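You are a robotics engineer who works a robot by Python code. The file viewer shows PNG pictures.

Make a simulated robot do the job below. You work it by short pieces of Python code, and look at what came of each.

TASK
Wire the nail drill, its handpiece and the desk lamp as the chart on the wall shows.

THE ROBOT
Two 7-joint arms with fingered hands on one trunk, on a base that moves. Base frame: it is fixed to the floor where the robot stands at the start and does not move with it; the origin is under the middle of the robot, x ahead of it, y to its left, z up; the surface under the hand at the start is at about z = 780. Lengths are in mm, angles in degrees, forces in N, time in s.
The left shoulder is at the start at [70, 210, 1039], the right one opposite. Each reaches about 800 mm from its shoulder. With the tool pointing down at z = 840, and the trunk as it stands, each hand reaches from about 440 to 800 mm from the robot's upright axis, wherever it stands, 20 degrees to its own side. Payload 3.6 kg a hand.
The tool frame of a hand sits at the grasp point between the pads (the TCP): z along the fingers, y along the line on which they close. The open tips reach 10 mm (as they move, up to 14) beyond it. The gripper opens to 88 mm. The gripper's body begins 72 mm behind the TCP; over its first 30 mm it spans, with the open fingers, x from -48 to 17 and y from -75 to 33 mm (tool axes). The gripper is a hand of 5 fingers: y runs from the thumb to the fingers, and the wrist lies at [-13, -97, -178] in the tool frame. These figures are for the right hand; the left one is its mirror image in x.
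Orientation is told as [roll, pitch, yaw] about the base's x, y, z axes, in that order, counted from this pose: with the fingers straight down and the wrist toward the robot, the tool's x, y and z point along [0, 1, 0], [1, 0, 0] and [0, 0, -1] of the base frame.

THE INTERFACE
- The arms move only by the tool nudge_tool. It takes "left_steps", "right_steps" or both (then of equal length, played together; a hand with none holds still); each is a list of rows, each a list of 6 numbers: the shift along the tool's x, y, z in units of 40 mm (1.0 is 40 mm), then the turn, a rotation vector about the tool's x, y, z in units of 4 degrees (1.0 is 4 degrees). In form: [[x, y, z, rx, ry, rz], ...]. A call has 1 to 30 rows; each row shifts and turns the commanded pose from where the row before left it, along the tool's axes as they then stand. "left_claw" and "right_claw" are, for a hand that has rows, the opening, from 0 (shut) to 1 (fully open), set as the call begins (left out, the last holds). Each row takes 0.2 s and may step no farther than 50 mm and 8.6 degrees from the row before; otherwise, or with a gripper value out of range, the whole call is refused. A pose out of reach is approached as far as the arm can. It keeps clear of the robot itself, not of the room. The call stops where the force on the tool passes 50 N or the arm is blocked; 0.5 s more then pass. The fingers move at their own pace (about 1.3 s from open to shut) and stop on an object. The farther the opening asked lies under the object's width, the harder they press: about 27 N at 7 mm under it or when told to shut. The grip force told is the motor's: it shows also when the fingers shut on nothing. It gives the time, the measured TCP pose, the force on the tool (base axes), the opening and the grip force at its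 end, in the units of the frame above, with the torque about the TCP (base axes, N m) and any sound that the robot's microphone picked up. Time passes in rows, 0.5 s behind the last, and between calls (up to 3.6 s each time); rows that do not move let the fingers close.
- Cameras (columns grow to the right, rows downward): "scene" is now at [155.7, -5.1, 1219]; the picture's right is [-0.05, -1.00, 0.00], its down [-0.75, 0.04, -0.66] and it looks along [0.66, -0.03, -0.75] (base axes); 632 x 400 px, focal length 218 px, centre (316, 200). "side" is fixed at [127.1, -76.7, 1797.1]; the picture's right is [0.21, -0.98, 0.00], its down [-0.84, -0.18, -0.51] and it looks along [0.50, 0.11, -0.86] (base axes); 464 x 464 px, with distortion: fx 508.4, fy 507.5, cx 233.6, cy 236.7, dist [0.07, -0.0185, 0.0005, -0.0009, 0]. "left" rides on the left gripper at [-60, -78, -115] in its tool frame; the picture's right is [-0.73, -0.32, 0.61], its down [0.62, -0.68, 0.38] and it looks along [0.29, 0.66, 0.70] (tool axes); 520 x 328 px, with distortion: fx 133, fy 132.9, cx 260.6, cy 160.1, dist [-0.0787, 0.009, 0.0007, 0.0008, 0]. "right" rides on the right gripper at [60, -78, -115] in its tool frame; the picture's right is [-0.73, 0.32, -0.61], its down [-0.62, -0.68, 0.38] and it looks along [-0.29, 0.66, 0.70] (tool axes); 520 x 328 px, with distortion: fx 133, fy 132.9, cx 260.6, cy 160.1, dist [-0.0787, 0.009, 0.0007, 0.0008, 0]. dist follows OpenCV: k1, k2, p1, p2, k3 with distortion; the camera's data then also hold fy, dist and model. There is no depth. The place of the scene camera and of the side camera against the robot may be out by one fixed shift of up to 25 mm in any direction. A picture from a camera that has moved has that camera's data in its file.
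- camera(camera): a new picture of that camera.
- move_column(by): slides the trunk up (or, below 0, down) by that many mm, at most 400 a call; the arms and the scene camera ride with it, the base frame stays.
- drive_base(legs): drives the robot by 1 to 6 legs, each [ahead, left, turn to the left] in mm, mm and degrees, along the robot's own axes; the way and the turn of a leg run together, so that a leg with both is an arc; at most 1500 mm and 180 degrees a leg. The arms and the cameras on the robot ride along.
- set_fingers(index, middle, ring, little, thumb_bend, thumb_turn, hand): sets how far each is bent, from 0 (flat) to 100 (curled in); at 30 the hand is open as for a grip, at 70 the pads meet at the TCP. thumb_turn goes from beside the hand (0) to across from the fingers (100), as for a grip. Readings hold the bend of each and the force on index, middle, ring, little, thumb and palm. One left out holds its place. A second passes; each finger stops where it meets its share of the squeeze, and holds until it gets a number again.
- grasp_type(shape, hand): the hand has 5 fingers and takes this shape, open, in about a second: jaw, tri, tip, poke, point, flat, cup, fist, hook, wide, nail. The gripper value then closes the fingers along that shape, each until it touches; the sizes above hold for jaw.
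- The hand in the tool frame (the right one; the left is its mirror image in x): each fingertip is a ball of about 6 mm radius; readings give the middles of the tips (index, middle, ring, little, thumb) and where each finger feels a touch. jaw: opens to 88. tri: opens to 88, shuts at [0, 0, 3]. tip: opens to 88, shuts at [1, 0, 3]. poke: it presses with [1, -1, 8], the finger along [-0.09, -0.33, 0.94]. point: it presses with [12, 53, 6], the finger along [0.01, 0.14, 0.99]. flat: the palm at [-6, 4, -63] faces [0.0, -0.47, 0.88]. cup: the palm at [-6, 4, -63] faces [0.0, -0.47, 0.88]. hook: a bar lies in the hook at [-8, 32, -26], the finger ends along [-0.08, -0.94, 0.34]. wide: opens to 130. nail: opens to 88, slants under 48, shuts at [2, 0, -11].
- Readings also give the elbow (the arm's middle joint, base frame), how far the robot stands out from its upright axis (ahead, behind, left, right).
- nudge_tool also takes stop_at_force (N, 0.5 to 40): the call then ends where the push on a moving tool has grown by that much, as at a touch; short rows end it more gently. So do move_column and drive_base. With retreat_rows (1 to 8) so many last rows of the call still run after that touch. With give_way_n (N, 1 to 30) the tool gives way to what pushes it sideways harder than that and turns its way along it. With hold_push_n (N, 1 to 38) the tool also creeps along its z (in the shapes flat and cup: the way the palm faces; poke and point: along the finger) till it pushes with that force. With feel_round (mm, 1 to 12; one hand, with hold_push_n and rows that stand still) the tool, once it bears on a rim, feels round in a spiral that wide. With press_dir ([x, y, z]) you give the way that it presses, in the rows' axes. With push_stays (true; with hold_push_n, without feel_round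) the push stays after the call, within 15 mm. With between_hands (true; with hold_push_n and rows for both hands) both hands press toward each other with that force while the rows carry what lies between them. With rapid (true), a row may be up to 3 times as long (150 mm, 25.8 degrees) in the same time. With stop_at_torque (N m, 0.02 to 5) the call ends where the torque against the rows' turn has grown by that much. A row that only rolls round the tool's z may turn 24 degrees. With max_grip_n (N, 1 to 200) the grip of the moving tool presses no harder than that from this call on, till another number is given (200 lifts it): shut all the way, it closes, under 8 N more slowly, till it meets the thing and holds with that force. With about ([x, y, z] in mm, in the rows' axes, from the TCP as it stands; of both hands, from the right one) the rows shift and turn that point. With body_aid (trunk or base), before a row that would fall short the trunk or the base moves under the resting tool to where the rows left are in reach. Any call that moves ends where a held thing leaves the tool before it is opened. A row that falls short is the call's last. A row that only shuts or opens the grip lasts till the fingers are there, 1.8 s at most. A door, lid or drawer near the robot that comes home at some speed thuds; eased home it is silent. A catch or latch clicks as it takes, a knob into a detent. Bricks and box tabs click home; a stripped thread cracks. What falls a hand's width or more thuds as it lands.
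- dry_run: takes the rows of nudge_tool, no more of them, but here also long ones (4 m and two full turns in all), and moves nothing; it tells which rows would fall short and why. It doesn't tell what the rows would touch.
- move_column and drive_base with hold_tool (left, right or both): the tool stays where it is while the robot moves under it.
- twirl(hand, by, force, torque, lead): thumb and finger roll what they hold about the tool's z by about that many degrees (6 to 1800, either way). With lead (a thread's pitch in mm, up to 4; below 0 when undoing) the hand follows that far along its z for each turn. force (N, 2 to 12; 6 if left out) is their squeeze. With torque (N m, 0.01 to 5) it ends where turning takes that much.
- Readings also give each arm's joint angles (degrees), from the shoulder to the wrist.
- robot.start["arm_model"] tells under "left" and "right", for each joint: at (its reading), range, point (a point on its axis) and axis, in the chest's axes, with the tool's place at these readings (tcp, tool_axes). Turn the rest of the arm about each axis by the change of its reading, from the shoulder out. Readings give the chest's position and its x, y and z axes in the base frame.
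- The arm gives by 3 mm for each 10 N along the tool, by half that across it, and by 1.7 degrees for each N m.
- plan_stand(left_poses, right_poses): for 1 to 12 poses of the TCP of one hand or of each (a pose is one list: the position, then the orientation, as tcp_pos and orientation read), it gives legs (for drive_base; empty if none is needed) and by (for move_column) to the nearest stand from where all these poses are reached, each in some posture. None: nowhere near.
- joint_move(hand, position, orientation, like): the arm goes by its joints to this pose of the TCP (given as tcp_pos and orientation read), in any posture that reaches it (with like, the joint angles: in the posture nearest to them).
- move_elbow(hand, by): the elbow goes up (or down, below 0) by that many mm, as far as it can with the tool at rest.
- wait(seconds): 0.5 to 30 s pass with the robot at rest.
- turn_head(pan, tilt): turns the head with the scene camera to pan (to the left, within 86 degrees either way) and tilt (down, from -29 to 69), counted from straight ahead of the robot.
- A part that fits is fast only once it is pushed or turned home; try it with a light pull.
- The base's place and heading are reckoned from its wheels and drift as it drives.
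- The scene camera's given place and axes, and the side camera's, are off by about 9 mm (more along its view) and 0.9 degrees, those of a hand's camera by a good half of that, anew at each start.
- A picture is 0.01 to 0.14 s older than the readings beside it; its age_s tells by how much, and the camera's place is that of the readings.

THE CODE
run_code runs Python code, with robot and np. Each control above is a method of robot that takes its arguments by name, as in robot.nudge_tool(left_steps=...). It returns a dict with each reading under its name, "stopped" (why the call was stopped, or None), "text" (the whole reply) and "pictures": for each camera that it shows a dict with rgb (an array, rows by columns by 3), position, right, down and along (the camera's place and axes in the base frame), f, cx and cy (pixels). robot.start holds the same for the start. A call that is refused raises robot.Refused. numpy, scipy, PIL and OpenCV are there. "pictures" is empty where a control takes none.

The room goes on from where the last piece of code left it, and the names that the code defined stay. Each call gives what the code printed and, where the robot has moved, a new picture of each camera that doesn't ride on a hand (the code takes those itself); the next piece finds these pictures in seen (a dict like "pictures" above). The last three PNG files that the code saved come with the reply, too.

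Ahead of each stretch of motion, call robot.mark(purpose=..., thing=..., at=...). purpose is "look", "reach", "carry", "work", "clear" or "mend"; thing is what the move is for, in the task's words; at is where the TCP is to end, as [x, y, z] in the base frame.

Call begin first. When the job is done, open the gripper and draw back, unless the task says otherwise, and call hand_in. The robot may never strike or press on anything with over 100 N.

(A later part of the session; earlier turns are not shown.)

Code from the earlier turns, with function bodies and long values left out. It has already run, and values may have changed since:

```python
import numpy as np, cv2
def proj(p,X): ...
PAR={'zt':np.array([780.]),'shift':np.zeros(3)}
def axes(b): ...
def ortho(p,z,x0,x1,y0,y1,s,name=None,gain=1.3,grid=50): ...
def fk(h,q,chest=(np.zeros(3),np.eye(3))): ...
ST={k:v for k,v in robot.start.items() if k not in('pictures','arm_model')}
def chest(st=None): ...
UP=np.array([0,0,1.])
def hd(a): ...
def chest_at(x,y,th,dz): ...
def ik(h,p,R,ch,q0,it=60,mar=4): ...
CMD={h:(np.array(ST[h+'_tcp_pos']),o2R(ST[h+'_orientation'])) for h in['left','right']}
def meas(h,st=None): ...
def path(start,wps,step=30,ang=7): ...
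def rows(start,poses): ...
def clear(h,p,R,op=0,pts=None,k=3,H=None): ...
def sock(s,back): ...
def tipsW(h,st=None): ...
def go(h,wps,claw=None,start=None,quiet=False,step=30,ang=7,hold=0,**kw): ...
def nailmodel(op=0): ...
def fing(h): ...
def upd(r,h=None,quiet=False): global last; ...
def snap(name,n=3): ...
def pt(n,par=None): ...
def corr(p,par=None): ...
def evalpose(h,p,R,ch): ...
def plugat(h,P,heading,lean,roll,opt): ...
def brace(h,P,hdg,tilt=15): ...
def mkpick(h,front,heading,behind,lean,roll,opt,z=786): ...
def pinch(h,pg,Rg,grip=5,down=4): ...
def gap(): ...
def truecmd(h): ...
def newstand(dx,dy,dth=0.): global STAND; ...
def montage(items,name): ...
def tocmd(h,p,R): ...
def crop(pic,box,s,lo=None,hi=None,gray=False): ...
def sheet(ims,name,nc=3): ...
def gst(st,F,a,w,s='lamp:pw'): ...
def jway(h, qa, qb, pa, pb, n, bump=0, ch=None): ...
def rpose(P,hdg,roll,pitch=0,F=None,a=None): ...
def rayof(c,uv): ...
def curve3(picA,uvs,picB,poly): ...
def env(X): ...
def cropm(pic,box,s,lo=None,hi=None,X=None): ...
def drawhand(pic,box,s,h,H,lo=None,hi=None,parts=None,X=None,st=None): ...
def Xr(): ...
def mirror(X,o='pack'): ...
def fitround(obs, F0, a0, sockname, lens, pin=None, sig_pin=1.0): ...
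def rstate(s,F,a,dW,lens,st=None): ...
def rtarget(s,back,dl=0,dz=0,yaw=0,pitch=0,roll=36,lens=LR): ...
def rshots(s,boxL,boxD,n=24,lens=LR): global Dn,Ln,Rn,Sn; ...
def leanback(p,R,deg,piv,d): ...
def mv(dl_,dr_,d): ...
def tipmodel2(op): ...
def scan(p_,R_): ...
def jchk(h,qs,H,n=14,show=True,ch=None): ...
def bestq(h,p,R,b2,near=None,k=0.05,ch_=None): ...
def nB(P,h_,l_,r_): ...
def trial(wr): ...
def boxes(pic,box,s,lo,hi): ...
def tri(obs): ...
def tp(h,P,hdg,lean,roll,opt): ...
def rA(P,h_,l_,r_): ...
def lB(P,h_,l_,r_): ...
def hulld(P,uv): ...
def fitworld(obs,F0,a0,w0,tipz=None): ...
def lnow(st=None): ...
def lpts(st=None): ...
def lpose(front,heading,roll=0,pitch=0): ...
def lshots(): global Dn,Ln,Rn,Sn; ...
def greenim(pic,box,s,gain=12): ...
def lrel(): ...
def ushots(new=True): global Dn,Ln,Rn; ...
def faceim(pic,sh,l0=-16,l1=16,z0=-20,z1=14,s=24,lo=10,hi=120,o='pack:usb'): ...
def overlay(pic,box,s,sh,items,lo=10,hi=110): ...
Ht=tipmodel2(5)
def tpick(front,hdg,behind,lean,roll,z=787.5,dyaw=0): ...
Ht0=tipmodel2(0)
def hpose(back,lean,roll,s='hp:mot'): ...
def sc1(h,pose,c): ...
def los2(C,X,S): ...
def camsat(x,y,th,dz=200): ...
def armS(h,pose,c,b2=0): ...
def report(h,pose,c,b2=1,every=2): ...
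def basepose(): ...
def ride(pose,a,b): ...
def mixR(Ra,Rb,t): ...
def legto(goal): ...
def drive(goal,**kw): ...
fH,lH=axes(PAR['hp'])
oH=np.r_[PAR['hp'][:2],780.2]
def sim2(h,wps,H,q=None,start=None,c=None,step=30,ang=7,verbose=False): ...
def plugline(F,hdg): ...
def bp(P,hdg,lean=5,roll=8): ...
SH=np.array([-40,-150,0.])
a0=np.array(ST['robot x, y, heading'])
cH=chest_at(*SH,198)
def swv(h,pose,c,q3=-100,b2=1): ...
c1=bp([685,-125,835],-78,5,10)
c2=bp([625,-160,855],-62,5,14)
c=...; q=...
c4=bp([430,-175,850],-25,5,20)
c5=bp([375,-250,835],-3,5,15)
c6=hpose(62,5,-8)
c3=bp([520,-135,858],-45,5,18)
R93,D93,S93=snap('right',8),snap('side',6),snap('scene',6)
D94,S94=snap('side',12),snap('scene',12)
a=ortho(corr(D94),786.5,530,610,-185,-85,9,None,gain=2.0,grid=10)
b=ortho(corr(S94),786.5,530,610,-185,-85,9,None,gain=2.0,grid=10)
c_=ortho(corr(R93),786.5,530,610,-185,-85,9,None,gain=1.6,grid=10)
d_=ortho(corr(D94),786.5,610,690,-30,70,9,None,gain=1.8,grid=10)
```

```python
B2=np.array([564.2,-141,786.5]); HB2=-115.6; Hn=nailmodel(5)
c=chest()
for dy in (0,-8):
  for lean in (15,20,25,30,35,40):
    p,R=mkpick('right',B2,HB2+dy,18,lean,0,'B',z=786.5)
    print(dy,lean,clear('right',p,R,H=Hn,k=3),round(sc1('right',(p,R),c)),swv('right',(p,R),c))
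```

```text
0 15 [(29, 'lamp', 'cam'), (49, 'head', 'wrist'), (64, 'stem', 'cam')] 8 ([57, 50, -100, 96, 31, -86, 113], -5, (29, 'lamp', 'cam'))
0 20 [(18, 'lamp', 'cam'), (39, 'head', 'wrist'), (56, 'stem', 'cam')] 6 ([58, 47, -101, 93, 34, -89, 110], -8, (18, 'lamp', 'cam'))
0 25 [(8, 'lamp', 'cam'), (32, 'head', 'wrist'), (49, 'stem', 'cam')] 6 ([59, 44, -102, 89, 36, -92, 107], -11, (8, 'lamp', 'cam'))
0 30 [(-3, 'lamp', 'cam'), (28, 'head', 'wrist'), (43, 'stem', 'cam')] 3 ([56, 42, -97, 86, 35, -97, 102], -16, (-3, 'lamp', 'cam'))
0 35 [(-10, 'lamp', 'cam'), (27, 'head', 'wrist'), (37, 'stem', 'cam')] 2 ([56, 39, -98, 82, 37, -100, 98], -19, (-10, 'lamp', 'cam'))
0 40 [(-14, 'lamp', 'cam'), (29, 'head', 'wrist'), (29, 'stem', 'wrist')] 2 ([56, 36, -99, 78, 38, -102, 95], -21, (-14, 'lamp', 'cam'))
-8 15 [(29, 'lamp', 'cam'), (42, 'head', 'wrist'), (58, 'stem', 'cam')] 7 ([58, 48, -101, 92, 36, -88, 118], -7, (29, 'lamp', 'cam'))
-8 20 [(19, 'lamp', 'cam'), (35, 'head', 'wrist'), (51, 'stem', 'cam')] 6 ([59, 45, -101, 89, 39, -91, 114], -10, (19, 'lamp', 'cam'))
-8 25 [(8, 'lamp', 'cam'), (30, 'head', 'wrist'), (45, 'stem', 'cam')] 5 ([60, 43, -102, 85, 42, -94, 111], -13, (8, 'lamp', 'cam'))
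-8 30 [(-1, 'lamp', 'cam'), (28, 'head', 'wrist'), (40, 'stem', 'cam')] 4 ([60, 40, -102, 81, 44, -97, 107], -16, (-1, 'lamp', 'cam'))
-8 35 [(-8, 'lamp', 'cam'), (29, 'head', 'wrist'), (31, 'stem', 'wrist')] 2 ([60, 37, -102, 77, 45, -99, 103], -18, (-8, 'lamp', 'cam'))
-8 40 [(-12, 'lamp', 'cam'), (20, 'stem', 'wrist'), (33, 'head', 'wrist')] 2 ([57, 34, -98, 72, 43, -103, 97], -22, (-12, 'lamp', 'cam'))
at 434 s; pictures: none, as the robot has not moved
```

```python
def npose(back,lean,roll,s='hp:mot'): return plugat('right',sock(s,back),PAR[s.split(':')[0]][2],lean,roll,'B')
pk=mkpick('right',B2,HB2,18,20,0,'B',z=786.5)
pbs={h_:brace('left',oH+fH*70+lH*31+UP*(65.8+6),h_,20) for h_ in (-55,-65)}
def scq(h,pose,c,lo=-125,hi=-60):
    sc,d=evalpose(h,*pose,c)
    if d is None: return -99
    Q,S_,E=d; m=(Q[1,1,:,2]>lo)&(Q[1,1,:,2]<hi)
    return round(S_[1,1][m].max()) if m.any() else -50
res=[]
for x in (-50,-20,10,35):
  for y in (-160,-120,-80,-40,0):
    for th in (-15,-8,0,8):
      for dz in (130,198):
        c=chest_at(x,y,th,dz); s=scq('right',pk,c)
        if s<8: continue
        l_=[scq('left',v,c,-125,-50) for v in pbs.values()]; r_=[scq('right',npose(60,26,8),c),scq('right',npose(18,45,15),c)]
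        res.append((min(s,max(l_),*r_),x,y,th,dz,s,l_,r_))
res.sort(reverse=True)
for v in res[:20]: print(v)
print([v for v in res if v[4]==198][:6])
```

```text
(18, -50, 0, 0, 198, 18, [20, 21], [44, 44])
(14, -20, 0, -8, 198, 14, [33, 30], [43, 44])
(13, -20, 0, 0, 198, 13, [23, 24], [38, 39])
(13, -50, 0, -8, 130, 13, [33, 27], [40, 39])
(13, -50, -80, 8, 198, 13, [24, 24], [33, 34])
(12, -50, -40, 8, 198, 12, [17, 16], [36, 37])
(12, -50, -40, 0, 198, 12, [28, 28], [40, 41])
(11, 10, 0, -8, 198, 11, [31, 29], [37, 38])
(11, -20, -40, 0, 198, 11, [30, 29], [34, 36])
(11, -20, -80, 0, 198, 11, [38, 34], [32, 33])
(10, 35, 0, -15, 198, 10, [25, 23], [37, 38])
(10, 10, 0, -15, 198, 10, [28, 24], [42, 43])
(10, 10, -40, -8, 198, 10, [32, 30], [34, 35])
(9, -20, 0, 8, 198, 9, [12, 12], [35, 35])
(9, -20, 0, -8, 130, 9, [27, 22], [34, 33])
(9, -20, 0, -15, 130, 9, [23, 19], [39, 38])
(9, -20, -40, 8, 198, 9, [20, 20], [31, 32])
(9, -50, 0, 0, 130, 9, [24, 24], [34, 34])
(9, -50, -40, 0, 130, 9, [31, 30], [31, 31])
(9, -50, -80, 0, 130, 9, [38, 32], [28, 29])
[(18, -50, 0, 0, 198, 18, [20, 21], [44, 44]), (14, -20, 0, -8, 198, 14, [33, 30], [43, 44]), (13, -20, 0, 0, 198, 13, [23, 24], [38, 39]), (13, -50, -80, 8, 198, 13, [24, 24], [33, 34]), (12, -50, -40, 8, 198, 12, [17, 16], [36, 37]), (12, -50, -40, 0, 198, 12, [28, 28], [40, 41])]
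at 434 s; pictures: none, as the robot has not moved
```

```python
res=[]; wr=pk[0]+pk[1]@[-13,-97,-178]
for x in (-70,-50,-30):
  for y in (-10,20,50,80):
    for th in (-14,-9,-4,1):
        c=chest_at(x,y,th,198); s=scq('right',pk,c)
        if s<12: continue
        l_=[scq('left',v,c,-125,-50) for v in pbs.values()]; r_=[scq('right',npose(60,26,8),c),scq('right',npose(18,45,15),c)]
        res.append((min(s,max(l_),*r_),x,y,th,round(np.linalg.norm(wr-fk('right',np.zeros(7),c)[2][1])),s,l_,r_))
res.sort(reverse=True)
for v in res[:12]: print(v)
c=chest_at(-45,20,-5,198)
report('right',pk,c,every=3); print(); report('left',pbs[-55],c,every=3)
```

```text
(19, -30, 80, -9, 582, 22, [18, 19], [45, 47])
(18, -30, 50, -9, 588, 18, [24, 23], [49, 51])
(17, -30, 50, -4, 571, 17, [17, 18], [48, 48])
(17, -30, 20, -4, 578, 17, [24, 24], [44, 45])
(17, -50, 20, -4, 595, 17, [22, 23], [48, 49])
(17, -50, -10, 1, 586, 17, [21, 21], [42, 43])
(16, -50, 50, -4, 588, 21, [15, 16], [48, 52])
(15, -30, -10, -4, 586, 15, [29, 28], [41, 42])
(15, -50, 80, -9, 599, 15, [16, 17], [44, 46])
(15, -50, 20, 1, 578, 17, [15, 15], [45, 46])
(14, -30, 20, 1, 561, 14, [17, 17], [42, 42])
(13, -30, 20, -9, 595, 13, [30, 28], [48, 48])
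    [  70  -11 -144   28   77  -56   81] elbow [ 286 -143 1117] 3 (41, 'head')
    [  69   -9 -133   28   66  -59   80] elbow [ 284 -150 1111] 14 (41, 'head')
    [  66   -7 -121   28   55  -61   78] elbow [ 281 -155 1104] 16 (41, 'head')
    [  64   -6 -110   28   44  -63   76] elbow [ 278 -159 1096] 17 (41, 'head')
    [ 61  -5 -99  28  34 -65  74] elbow [ 274 -161 1088] 16 (41, 'head')
    [ 58  -5 -87  28  23 -67  71] elbow [ 269 -161 1080] 14 (41, 'head')
    [ 55  -6 -76  28  13 -68  68] elbow [ 264 -159 1072] 13 (41, 'head')
    [ 53  -7 -65  28   3 -68  64] elbow [ 259 -155 1065] 13 (41, 'head')
    [ 50  -8 -53  28  -8 -68  61] elbow [ 254 -150 1060] 13 (41, 'head')
    [ 48 -10 -42  28 -18 -67  58] elbow [ 249 -144 1055] 13 (41, 'head')
    [ 46 -12 -31  28 -29 -66  55] elbow [ 245 -136 1052] 11 (41, 'head')
    [ 45 -15 -19  28 -39 -64  52] elbow [ 242 -127 1051] 8 (41, 'head')
    [ 44 -18  -8  28 -50 -62  50] elbow [ 239 -118 1051] 5 (41, 'head')
    [ 44 -21   4  28 -60 -60  48] elbow [ 238 -109 1053] 2 (41, 'head')

    [ 23 -19 -30  66   9 -52 -23] elbow [169 100 985] 4 (65, 'knob')
    [ 27 -13 -39  66  13 -51 -14] elbow [189 121 986] 10 (60, 'knob')
    [ 31  -9 -48  66  18 -49  -6] elbow [210 140 993] 14 (59, 'knob')
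    [ 36  -5 -58  66  22 -47   3] elbow [ 232  156 1004] 18 (63, 'knob')
    [ 42  -2 -67  66  26 -44  12] elbow [ 254  168 1020] 21 (69, 'knob')
    [ 48   0 -77  66  29 -41  20] elbow [ 274  175 1039] 23 (68, 'head')
    [ 55   1 -88  66  32 -37  30] elbow [ 292  177 1062] 24 (61, 'head')
    [ 61   1 -98  66  34 -34  39] elbow [ 307  174 1086] 24 (56, 'head')
    [  67   -1 -108   66   35  -30   50] elbow [ 319  167 1112] 22 (54, 'head')
    [  73   -3 -118   66   34  -26   62] elbow [ 327  155 1137] 20 (56, 'head')
    [  79   -7 -128   66   32  -22   76] elbow [ 330  138 1162] 16 (61, 'head')
    [  83  -11 -137   66   26  -19   92] elbow [ 328  119 1183] 10 (67, 'head')
at 434 s; pictures: none, as the robot has not moved
```

```python
SH=np.array([-33,20,-4.]); a0=np.array(ST['robot x, y, heading']); q=np.array(ST['right_joint angles']); ql=np.array(ST['left_joint angles']); pr=meas('right'); pl=meas('left'); ok_all=True
for t in np.linspace(0.2,1,5):
    s=a0*(1-t)+SH*t; c=chest_at(*s,198); q,ok=ik('right',*pr,c,q,mar=2); cl=clear('right',*pr,0,fk('right',q,c)[2],1,nailmodel(30))[0]; cl2=clear('left',*ride(pl,a0,s),0,fk('left',ql,c)[2],1,Ht)[0]
    print(q.round(),ok,cl,cl2); ok_all&=ok and cl[0]>20 and cl2[0]>20
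if ok_all:
    robot.mark(purpose='mend',thing='fallen blue cable plug',at=[float(v) for v in pk[0]])
    upd(robot.grasp_type(shape='nail',hand='right'),'right')
    r=drive(SH,hold_tool='right')
```

```text
[ 72.  62. -99.  93.  61. -47.  32.] True (61, 'hp', 'thumb') (85, 'pack', 'index')
[ 73.  52. -99.  84.  66. -47.  26.] True (61, 'hp', 'thumb') (75, 'drill', 'index')
[ 73.  41. -98.  74.  70. -48.  18.] True (61, 'hp', 'thumb') (58, 'drill', 'index')
[ 73.  30. -97.  62.  76. -48.   8.] True (61, 'hp', 'thumb') (53, 'drill', 'index')
[ 73.  16. -95.  45.  82. -49.  -5.] True (61, 'hp', 'thumb') (45, 'head', 'little')
t 434.7 stopped: None
  right [613.0, -157.0, 856.7] [-5.3, 14.0, 29.9] F [0.4, 0.1, -0.2] T [-0.05, -0.02, -0.01] open 79.9 grip 0.0 q [70.0, 72.0, -100.0, 101.0, 56.0, -46.0, 39.0]
t 439.8 stopped: None
  left [383.5, 105.2, 926.2] [4.1, -10.1, -71.9] F [0.3, -0.1, -0.2] T [0.01, -0.07, 0.01] open 25.6 grip 0.0 q [103.0, 54.0, -139.0, 126.0, 24.0, -11.0, 49.0]
  right [611.6, -163.6, 857.4] [-5.4, 14.1, 28.7] F [1.0, 0.2, -0.1] T [-0.01, -0.01, -0.01] open 82.9 grip 0.0 q [72.0, 18.0, -94.0, 47.0, 79.0, -49.0, -3.0]
base [-29.1  25.5  -4.7]
at 440 s; pictures: scene, side
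```

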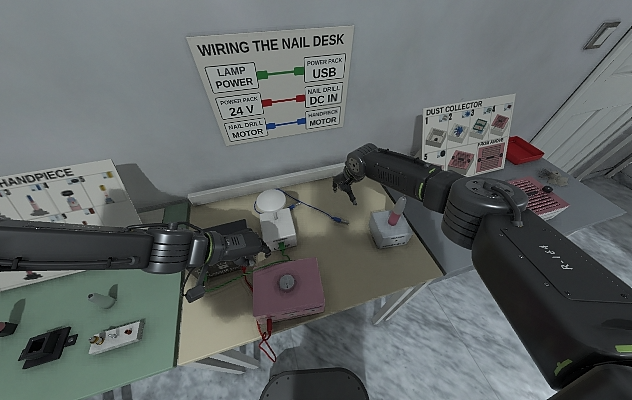

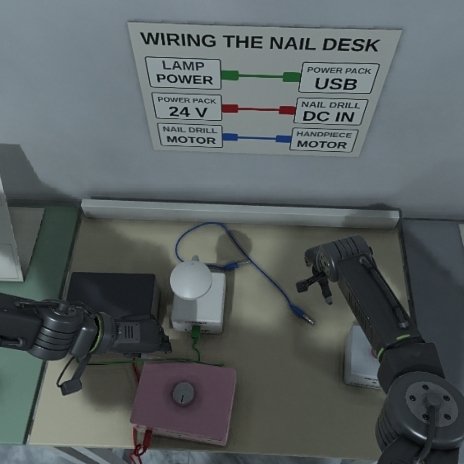

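```python
S95,R95,D95=snap('scene',8),snap('right',8),snap('side',6)
a=boxes(S95,(245,195,335,325),8,10,200); b=boxes(S95,(320,190,420,255),9,10,220)
sheet([a,b],'a.png',2)
b=ortho(corr(S95),786.5,530,610,-185,-85,9,None,gain=1.6,grid=10); c_=ortho(corr(R95),786.5,530,610,-185,-85,9,None,gain=1.6,grid=10)
sheet([b,c_],'b.png',2)
```

```text
at 440 s; pictures: a.png, b.png
```

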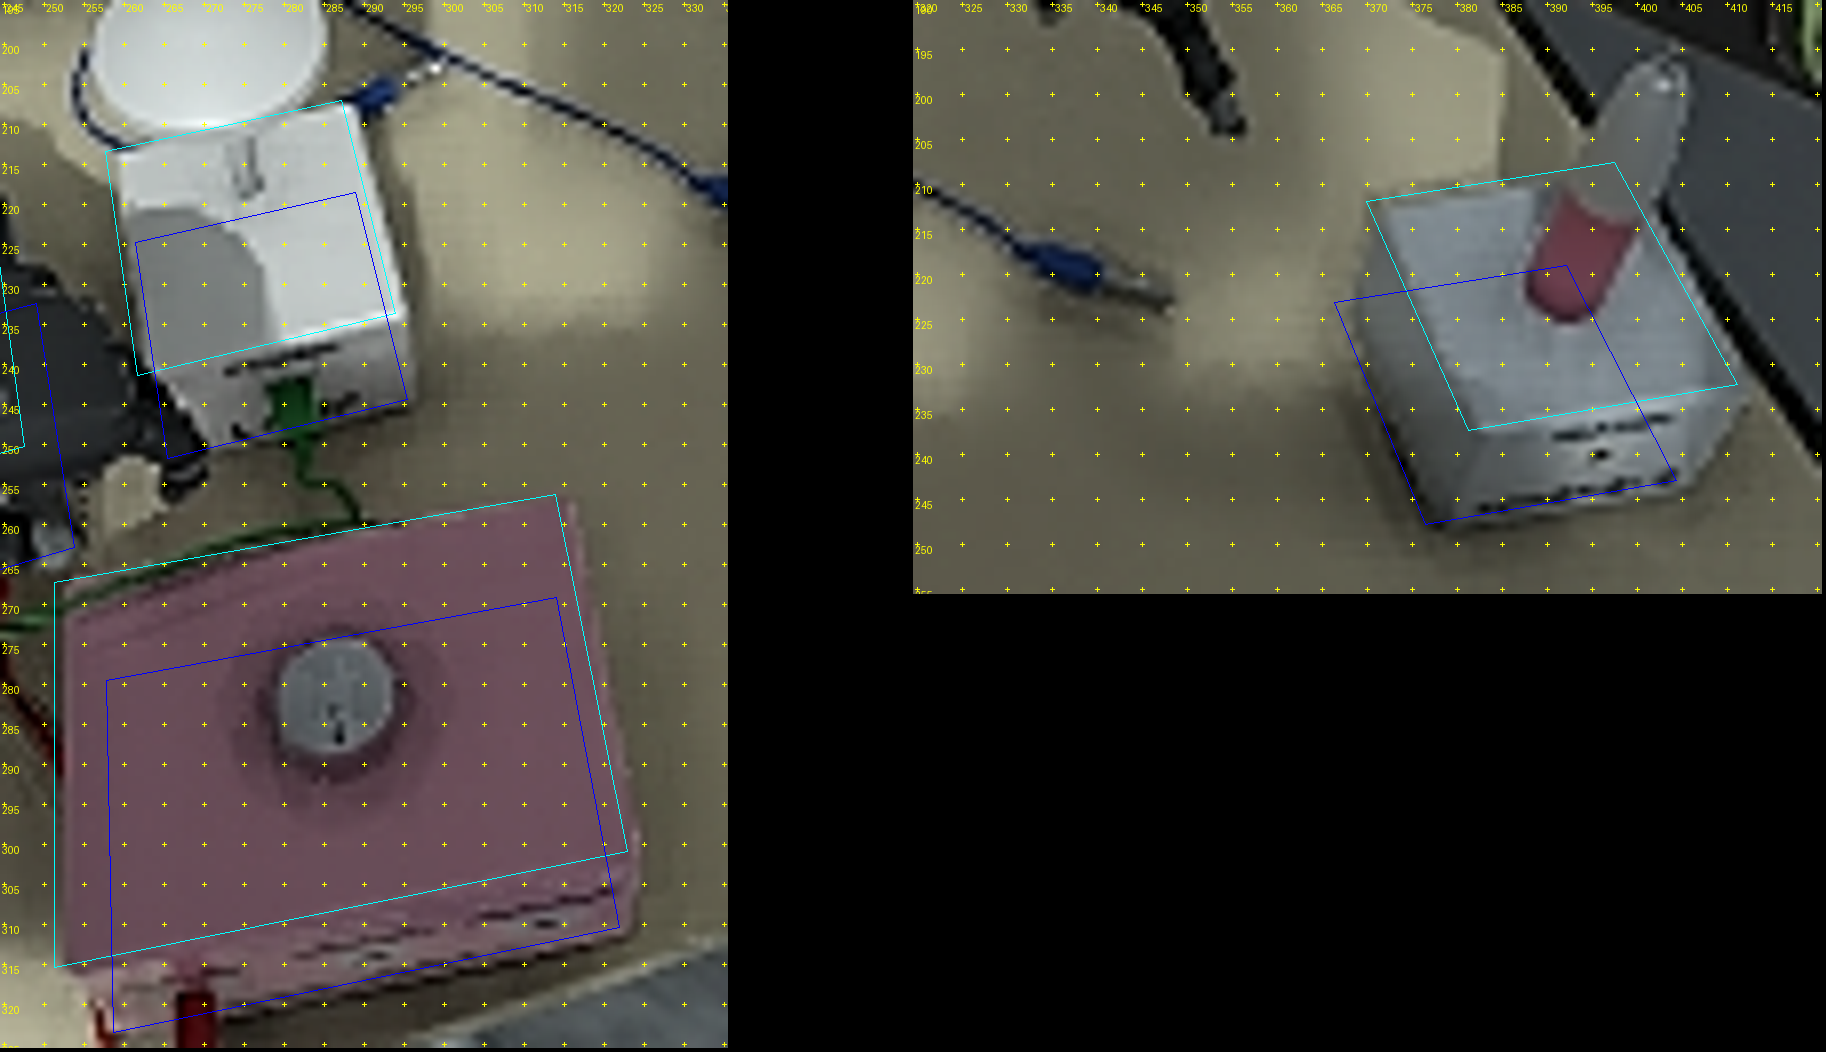

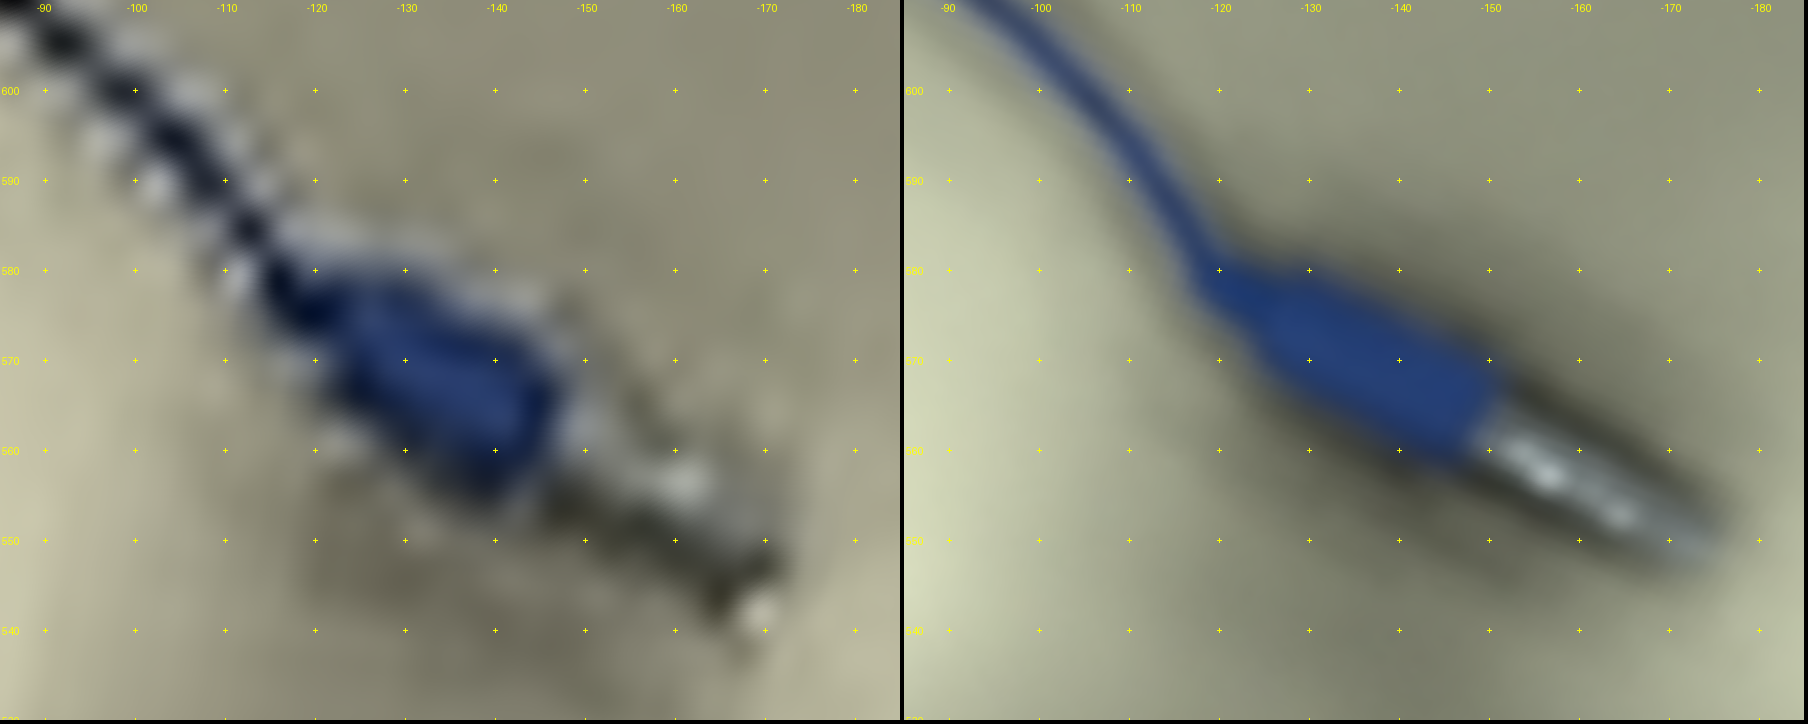

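```python
T=newstand(-1.8,-4.6,-0.25); B1=np.r_[T(np.array([651,18.])),786.5]
fH,lH=axes(PAR['hp']); oH=np.r_[PAR['hp'][:2],780.2]; yH=PAR['hp'][2]
B2=np.array([562.5,-147.5,786.5]); HB2=-116
pk=mkpick('right',B2,HB2,18,20,0,'B',z=786.5); hov=(pk[0]+[0,0,24],pk[1])
CMD['right']=meas('right'); CMD['right']=(truecmd('right'),CMD['right'][1]); CMD['left']=meas('left')
print(CMD['right'][0].round(1))
sim2('right',[hov,pk],Hn,step=12)
t_=robot.dry_run(right_steps=rows(CMD['right'],path(CMD['right'],[hov,pk])))['text']; print(t_[:200])
if 'every row' in t_:
    robot.mark(purpose='mend',thing='fallen blue cable plug',at=[float(v) for v in pk[0]])
    r=go('right',[hov],claw=0.25,hold=1)
    print(ST['right_elbow'],tipsW('right')[[0,4]].round(1))
    R96,D96,S96=snap('right',10),snap('side',6),snap('scene',6)
    mk=plugline(B2,HB2)+list(tipsW('right')[[0,4]])
    u=proj(corr(R96),[B2])[0].astype(int); v=proj(corr(S96),[B2])[0].astype(int); w=proj(corr(D96),[B2])[0].astype(int)
    sheet([cropm(R96,(u[0]-40,u[1]-35,u[0]+35,u[1]+25),12,10,180,mk),cropm(S96,(v[0]-22,v[1]-25,v[0]+18,v[1]+12),20,10,200,mk),cropm(D96,(w[0]-28,w[1]-28,w[0]+22,w[1]+15),16,10,200,mk)],'a.png',2)
```

```text
[ 610.9 -163.8  857.3]
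n 11 min clear ((19, 'lamp', 'cam'), [568, -137, 777]) min margin (9, [67, 4, -107, 49, 40, -72, 82]) end [64, 1, -107, 41, 39, -68, 81]
every row is in reach
right fingertips at the last pose, as now bent (base frame): [[612.0, -160.0, 775.0], [567.0, -130.0, 817.0], [560.0, -138.0, 827.0], [557.0, -143.0, 836.0], [523.0, -116.0, 776.
t 442.2 stopped: None
  right [567.8, -137.9, 799.7] [-19.9, -0.1, -26.0] F [-0.5, 0.3, -0.7] T [-0.02, 0.02, 0.0] open 22.1 grip 0.2 q [67.0, 5.0, -105.0, 51.0, 38.0, -74.0, 82.0]
  > right joints allow a turn about the tool's z of: [20.0, -90.0]
[301.2, -214.4, 1110.2] [[ 585.6 -140.6  809.7]
 [ 554.7 -125.2  811.2]]
at 442 s; pictures: scene, side, a.png
```

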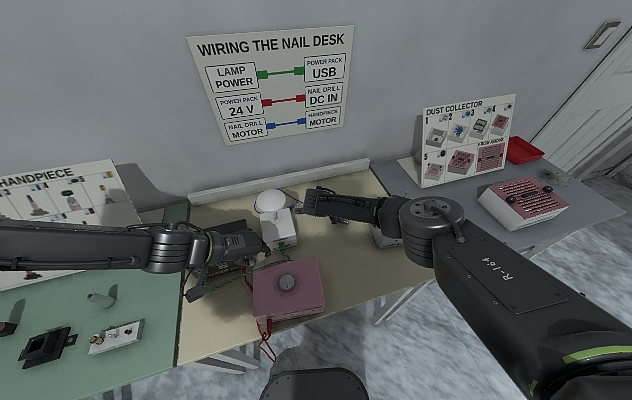

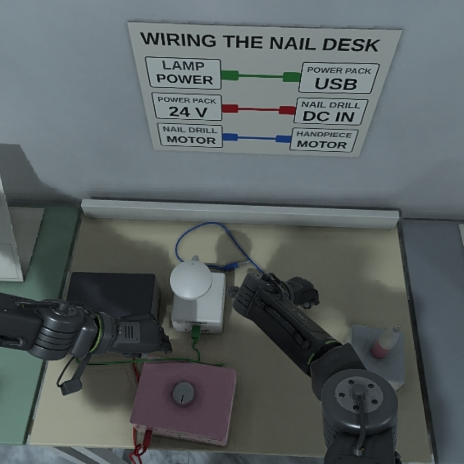

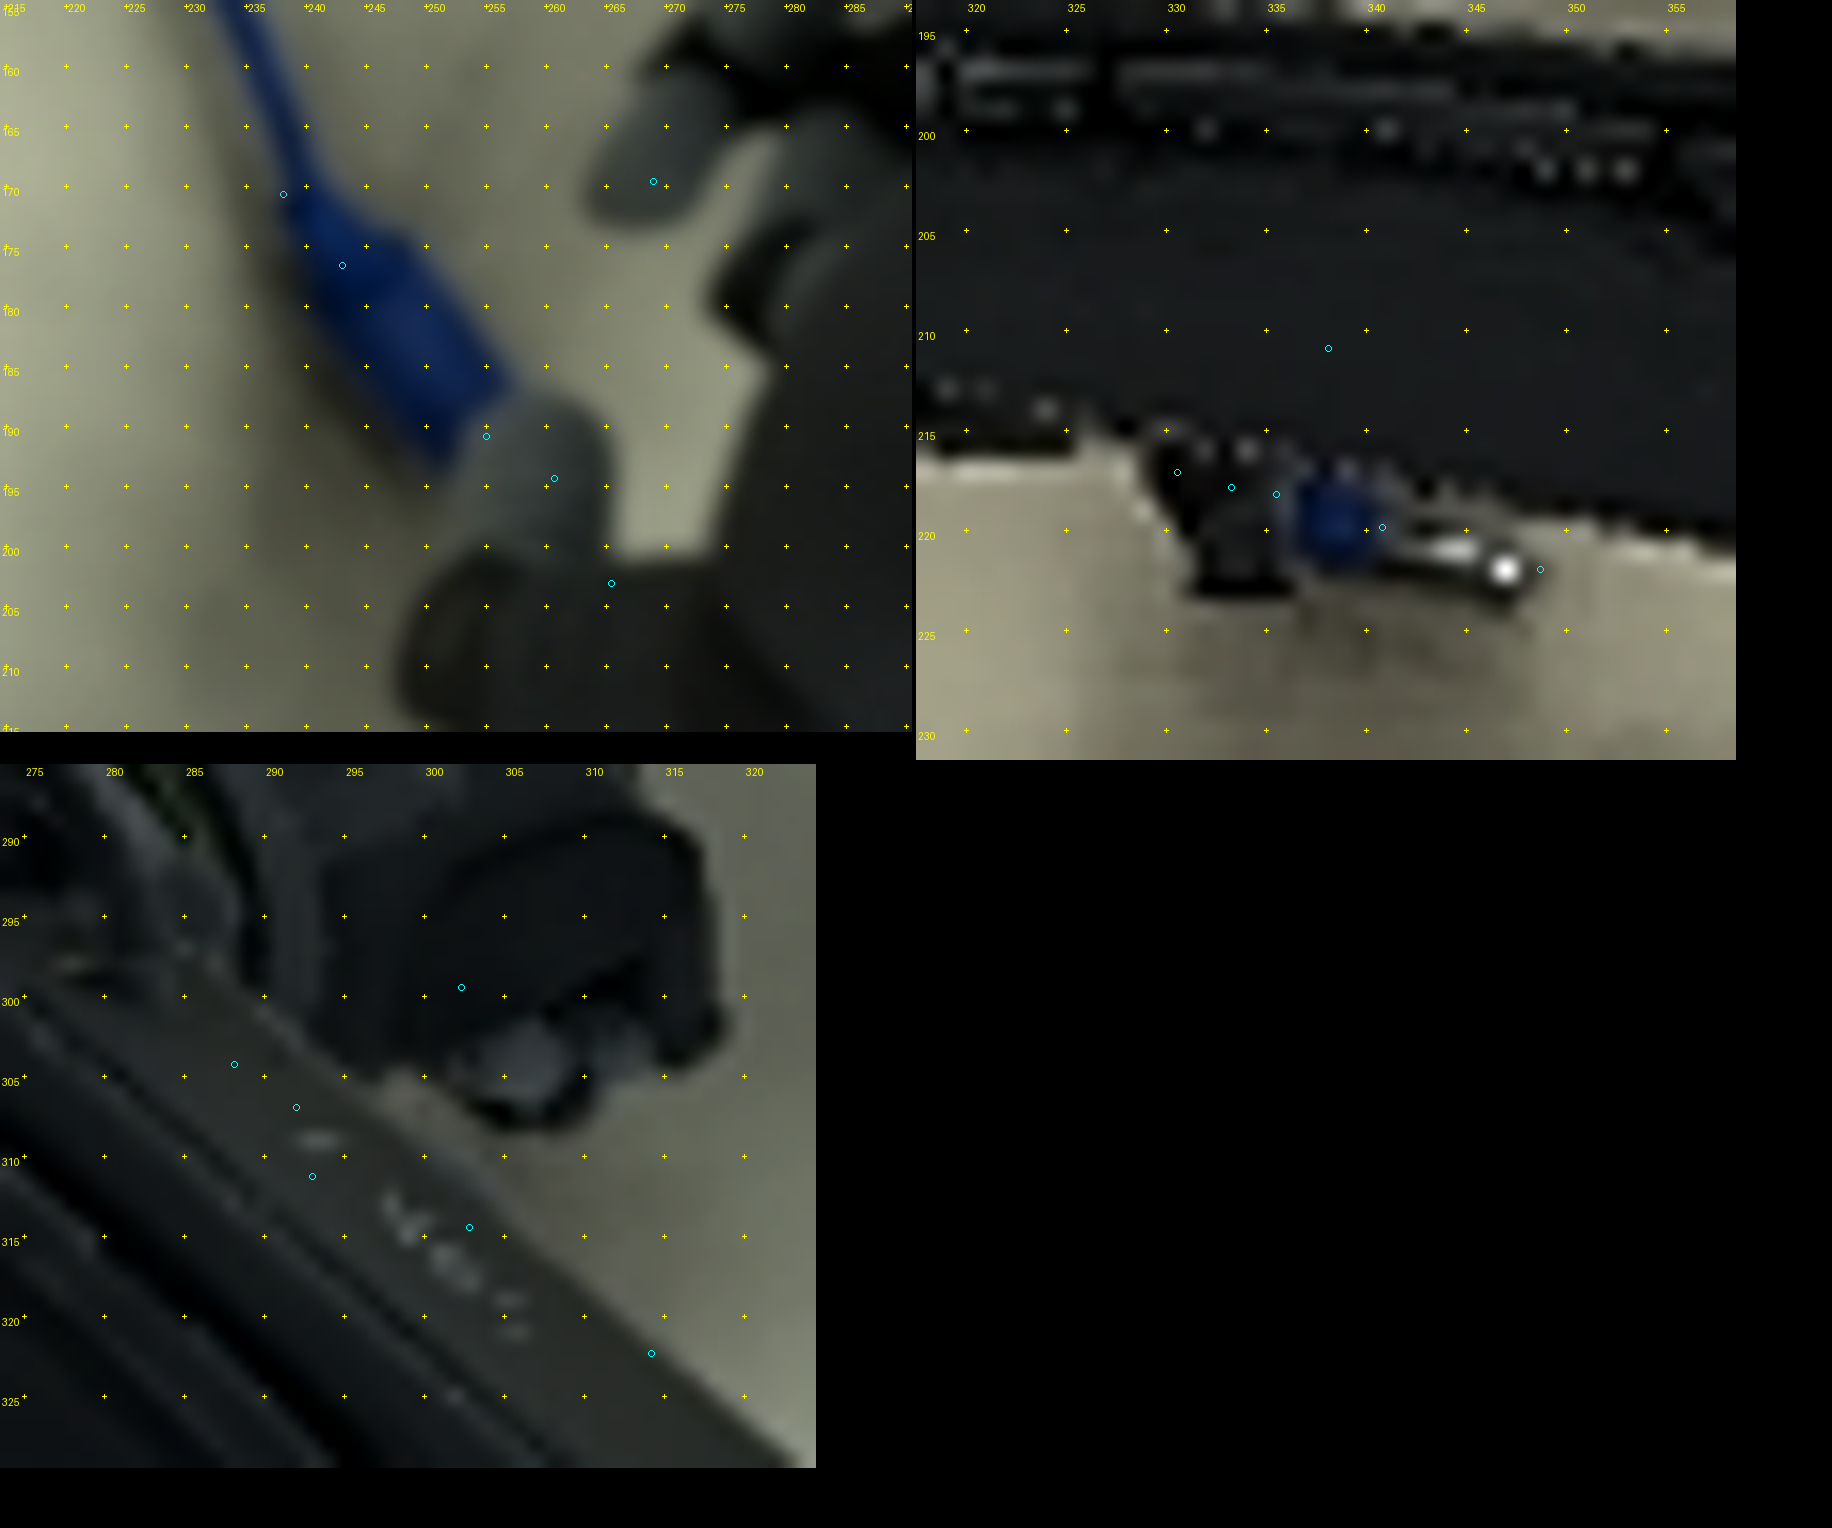

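```python
p,R=CMD['right']; pg=p-[0,0,24.5]
robot.mark(purpose='mend',thing='fallen blue cable plug',at=[float(v) for v in pg])
ok=pinch('right',pg,R,grip=5,down=5)
R97=snap('right',8)
cropm(R97,(232,155,290,215),16,5,150,list(tipsW('right')[[0,4]])).save('a.png')
```

```text
t 444.5 stopped: stopped in row 8 (right hand): the force on the tool changed by as much as was asked; the commanded pose now lies on the row's line, as far along as the tool got
  right [567.2, -137.2, 777.6] [-19.7, 0.0, -25.8] F [0.5, 0.8, 1.4] T [0.0, 0.0, 0.02] open 21.6 grip 0.1 q [64.0, 2.0, -105.0, 43.0, 37.0, -70.0, 81.0]
  > right joints allow a turn about the tool's z of: [10.0, -80.0]
  > stopped in row 8 (right hand): the force on the tool changed by as much as was asked; the commanded pose now lies on the row's line, as far along as the tool got
[[ 585.  -139.8  787.6]
 [ 553.3 -124.4  786.8]] [1.3, 0.0, 0.0, 0.0, 0.2, 0.1]
t 447.0 stopped: None
  right [566.9, -137.3, 777.2] [-19.8, -0.1, -26.1] F [0.1, -1.4, 3.7] T [0.02, -0.04, -0.02] open 9.1 grip 4.6 q [64.0, 2.0, -105.0, 43.0, 37.0, -70.0, 81.0]
  > right joints allow a turn about the tool's z of: [10.0, -80.0]
  tips [[3.5, 7.5, -11.4], [2.4, -13.2, -12.1]] ff [7.9, 0.0, 0.1, 0.0, 4.6, 0.0] touch [[4.1, 4.8, -8.2], None, None, None, [2.0, -8.1, -12.1]]
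[[ 576.8 -134.2  786.8]
 [ 557.8 -125.8  787.7]]
at 447 s; pictures: scene, side, a.png
```

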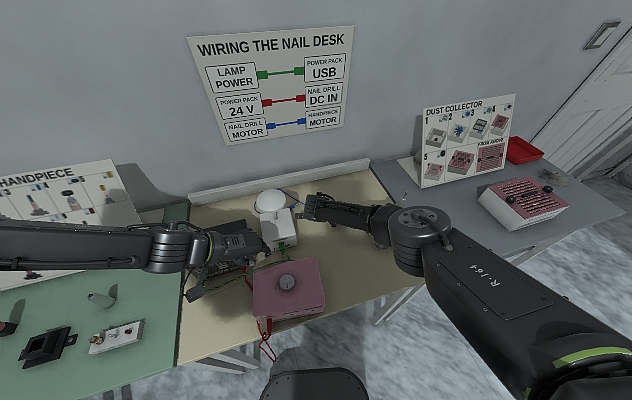

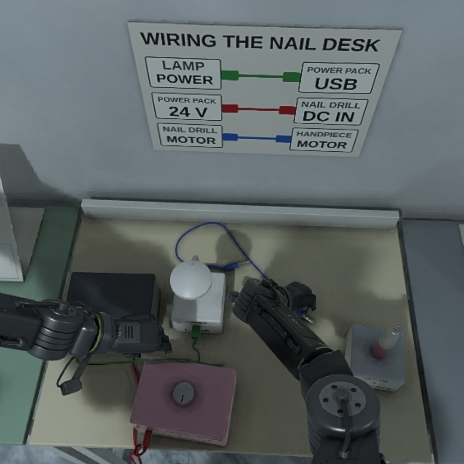

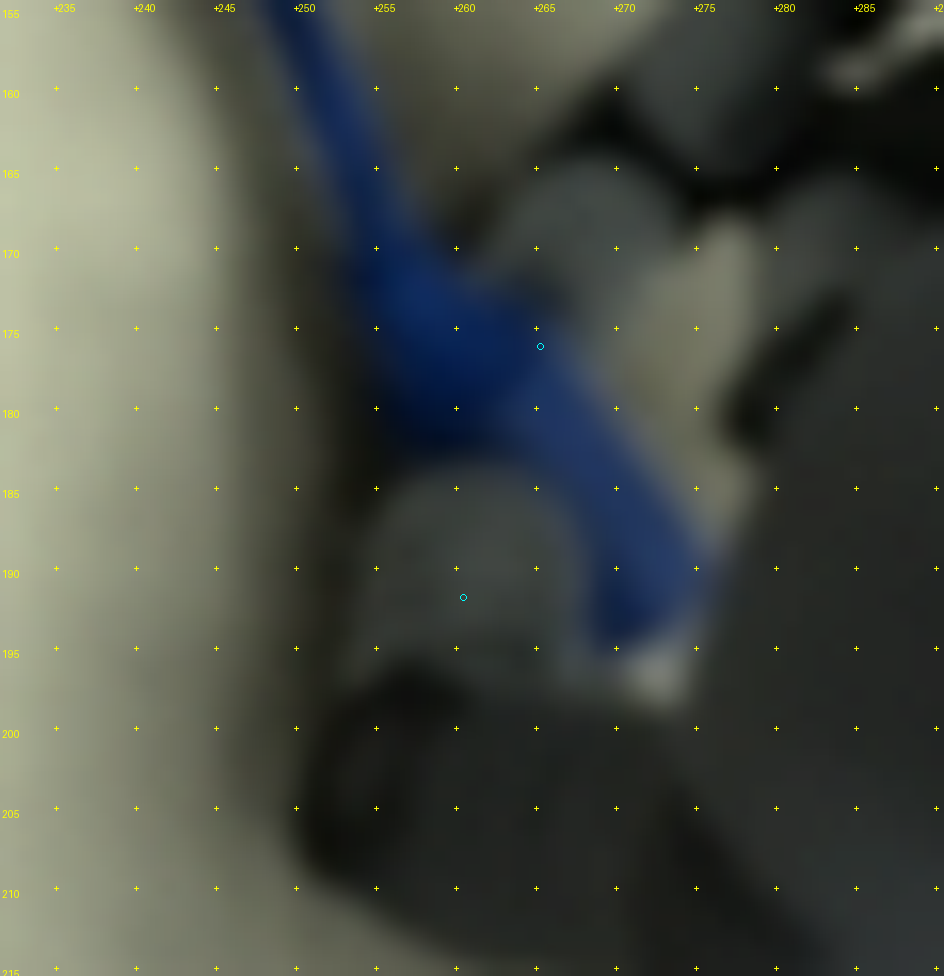

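```python
CMD['right']=(truecmd('right'),CMD['right'][1]); p,R=CMD['right']; pm=meas('right')[0]; print((p-pm).round(1))
tg=pm+[0,0,24]
robot.mark(purpose='carry',thing='blue cable plug to the handpiece MOTOR socket',at=[float(v) for v in tg])
r=go('right',[(tg,R,7,5)],hold=1)
fing('right')
R98,D98,S98,L98=snap('right',10),snap('side',8),snap('scene',8),snap('left',8)
def tipm(st=None): return tipsW('right',st)[[0,4]].mean(0)
X=tipm(); mk=list(tipsW('right')[[0,4]])
ims=[cropm(R98,(240,158,290,208),14,5,160,mk)]
for pic,hf,s in((S98,16,22),(D98,24,14),(L98,18,19)):
    u=proj(corr(pic),[X+hd(HB2)*15])[0].astype(int); ims.append(cropm(pic,(u[0]-hf,u[1]-hf,u[0]+hf,u[1]+hf),s,10,190,mk))
sheet(ims,'a.png',2)
```

```text
[ 0.8  0.1 -1.1]
t 448.6 stopped: None
  right [567.1, -137.9, 802.2] [-19.9, -0.2, -25.9] F [0.0, 0.0, -0.9] T [-0.02, 0.02, 0.02] open 7.7 grip 3.1 q [66.0, 6.0, -104.0, 52.0, 37.0, -74.0, 82.0]
  > right joints allow a turn about the tool's z of: [20.0, -90.0]
  tips [[3.1, 9.1, -10.7], [1.8, -13.0, -10.6]] ff [2.6, 0.0, 0.1, 0.0, 2.7, 0.0] touch [[3.0, 4.9, -9.6], None, None, None, [2.7, -8.2, -11.0]]
at 449 s; pictures: scene, side, a.png
```

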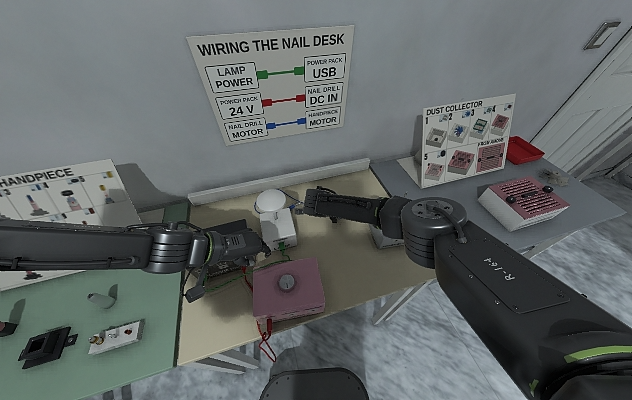

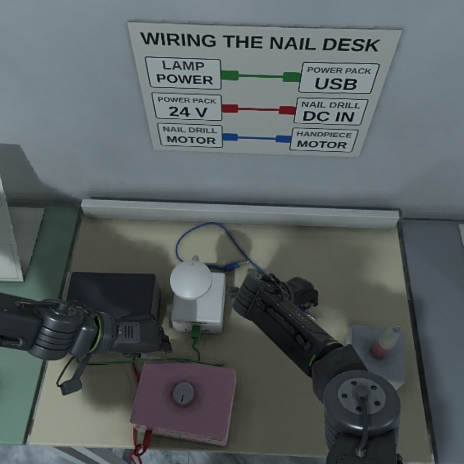

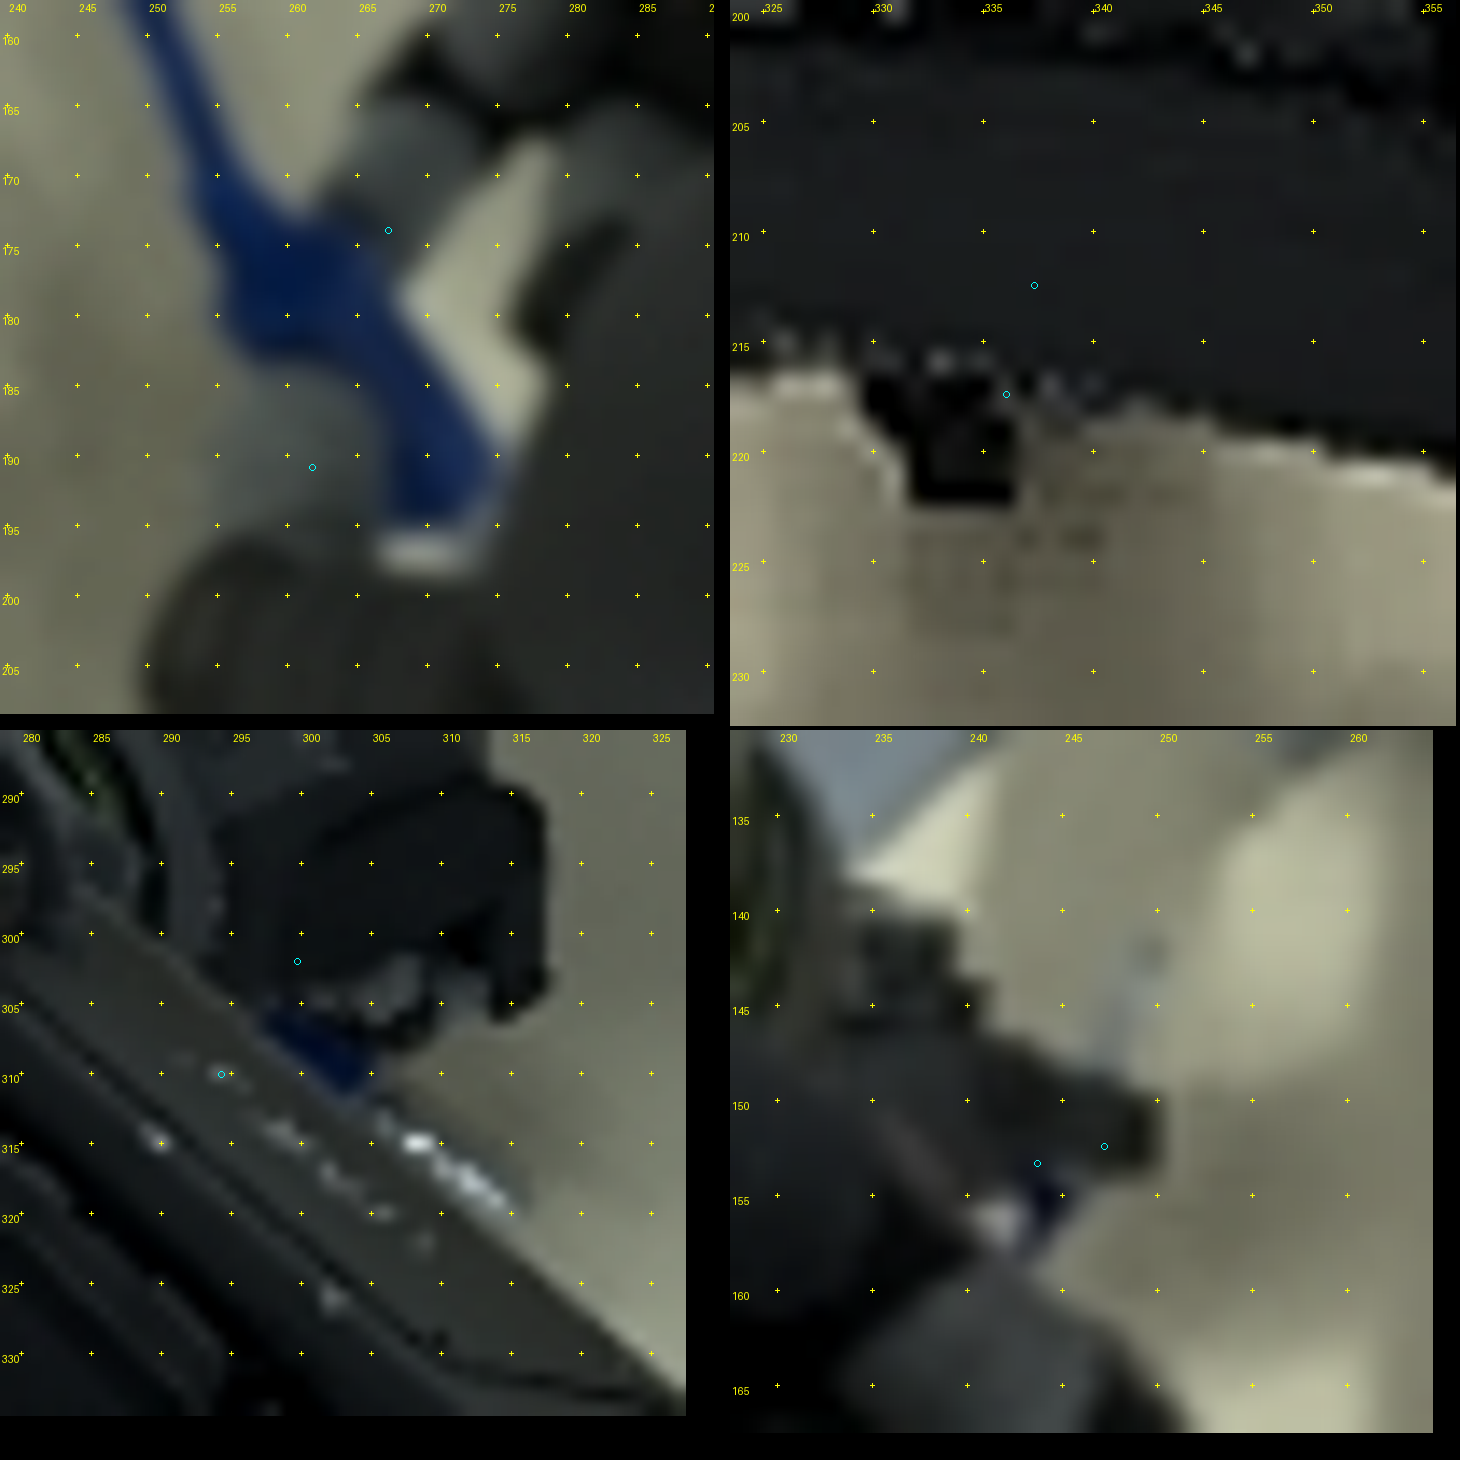

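```python
Hn0=nailmodel(0)
def nb(P,hdg,lean=20,roll=0): return plugat('right',P,hdg,lean,roll,'B')
Sh=pt('hp:mot'); print(Sh)
cw=[nb([540,-140,812],-92),nb([475,-150,815],-58,21,8),nb([402,-192,820],-26,22,14),nb([362,-262,823],-3,23,12),npose(78,24,8)]
sim2('right',cw,Hn0,step=22,ang=6.5,verbose=True)
print(robot.dry_run(right_steps=rows(CMD['right'],path(CMD['right'],cw,22,6.5)))['text'][:200])
```

```text
[ 441.04429826 -294.49886026  820.52291717]
((41, 'head', 'wrist'), [560, -140, 801], 9, [67, 9, -105, 58, 35, -72, 81])
((44, 'lamp', 'cam'), [553, -142, 802], 11, [68, 13, -107, 65, 33, -70, 80])
((51, 'lamp', 'cam'), [547, -144, 802], 13, [69, 16, -108, 70, 31, -68, 78])
((50, 'drill', 'cam'), [540, -146, 802], 16, [69, 19, -110, 75, 29, -65, 76])
((37, 'drill', 'cam'), [529, -148, 803], 19, [70, 22, -111, 79, 28, -62, 73])
((30, 'drill', 'cam'), [519, -150, 803], 21, [71, 24, -113, 83, 28, -60, 70])
((33, 'drill', 'cam'), [509, -151, 804], 24, [72, 27, -114, 87, 28, -57, 66])
((41, 'drill', 'cam'), [498, -153, 804], 27, [74, 29, -116, 90, 28, -54, 63])
((51, 'drill', 'cam'), [488, -154, 805], 29, [75, 31, -118, 93, 28, -51, 59])
((62, 'drill', 'cam'), [477, -156, 805], 28, [76, 32, -119, 95, 28, -48, 54])
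((62, 'hp', 'thumb'), [466, -163, 806], 26, [77, 35, -121, 98, 27, -46, 51])
((54, 'hp', 'thumb'), [454, -170, 807], 23, [79, 37, -124, 100, 27, -43, 47])
((48, 'hp', 'thumb'), [442, -177, 808], 21, [80, 39, -126, 103, 26, -40, 43])
((45, 'hp', 'thumb'), [430, -183, 809], 19, [82, 41, -128, 105, 26, -37, 39])
((45, 'hp', 'thumb'), [419, -190, 810], 16, [84, 42, -131, 107, 26, -34, 35])
((47, 'hp', 'little'), [407, -197, 811], 12, [86, 43, -135, 109, 26, -31, 30])
((39, 'hp', 'little'), [397, -214, 812], 9, [89, 47, -138, 110, 24, -25, 25])
((36, 'hp', 'little'), [388, -231, 812], 4, [91, 49, -143, 110, 23, -19, 20])
((38, 'hp', 'little'), [378, -247, 813], 2, [93, 53, -145, 110, 28, -13, 7])
((47, 'hp', 'little'), [369, -264, 814], 2, [93, 57, -145, 109, 55, -9, -27])
((49, 'hp', 'little'), [369, -282, 813], 7, [89, 62, -140, 105, 104, -10, -83])
((50, 'hp', 'little'), [370, -299, 811], 24, [77, 68, -123, 101, 118, -19, -106])
every row is in reach
right fingertips at the last pose, as now bent (base frame): [[363.0, -290.0, 819.0], [358.0, -297.0, 857.0], [369.0, -296.0, 867.0], [375.0, -296.0, 877.0], [365.0, -312.0, 823.
at 449 s; pictures: scene, side
```

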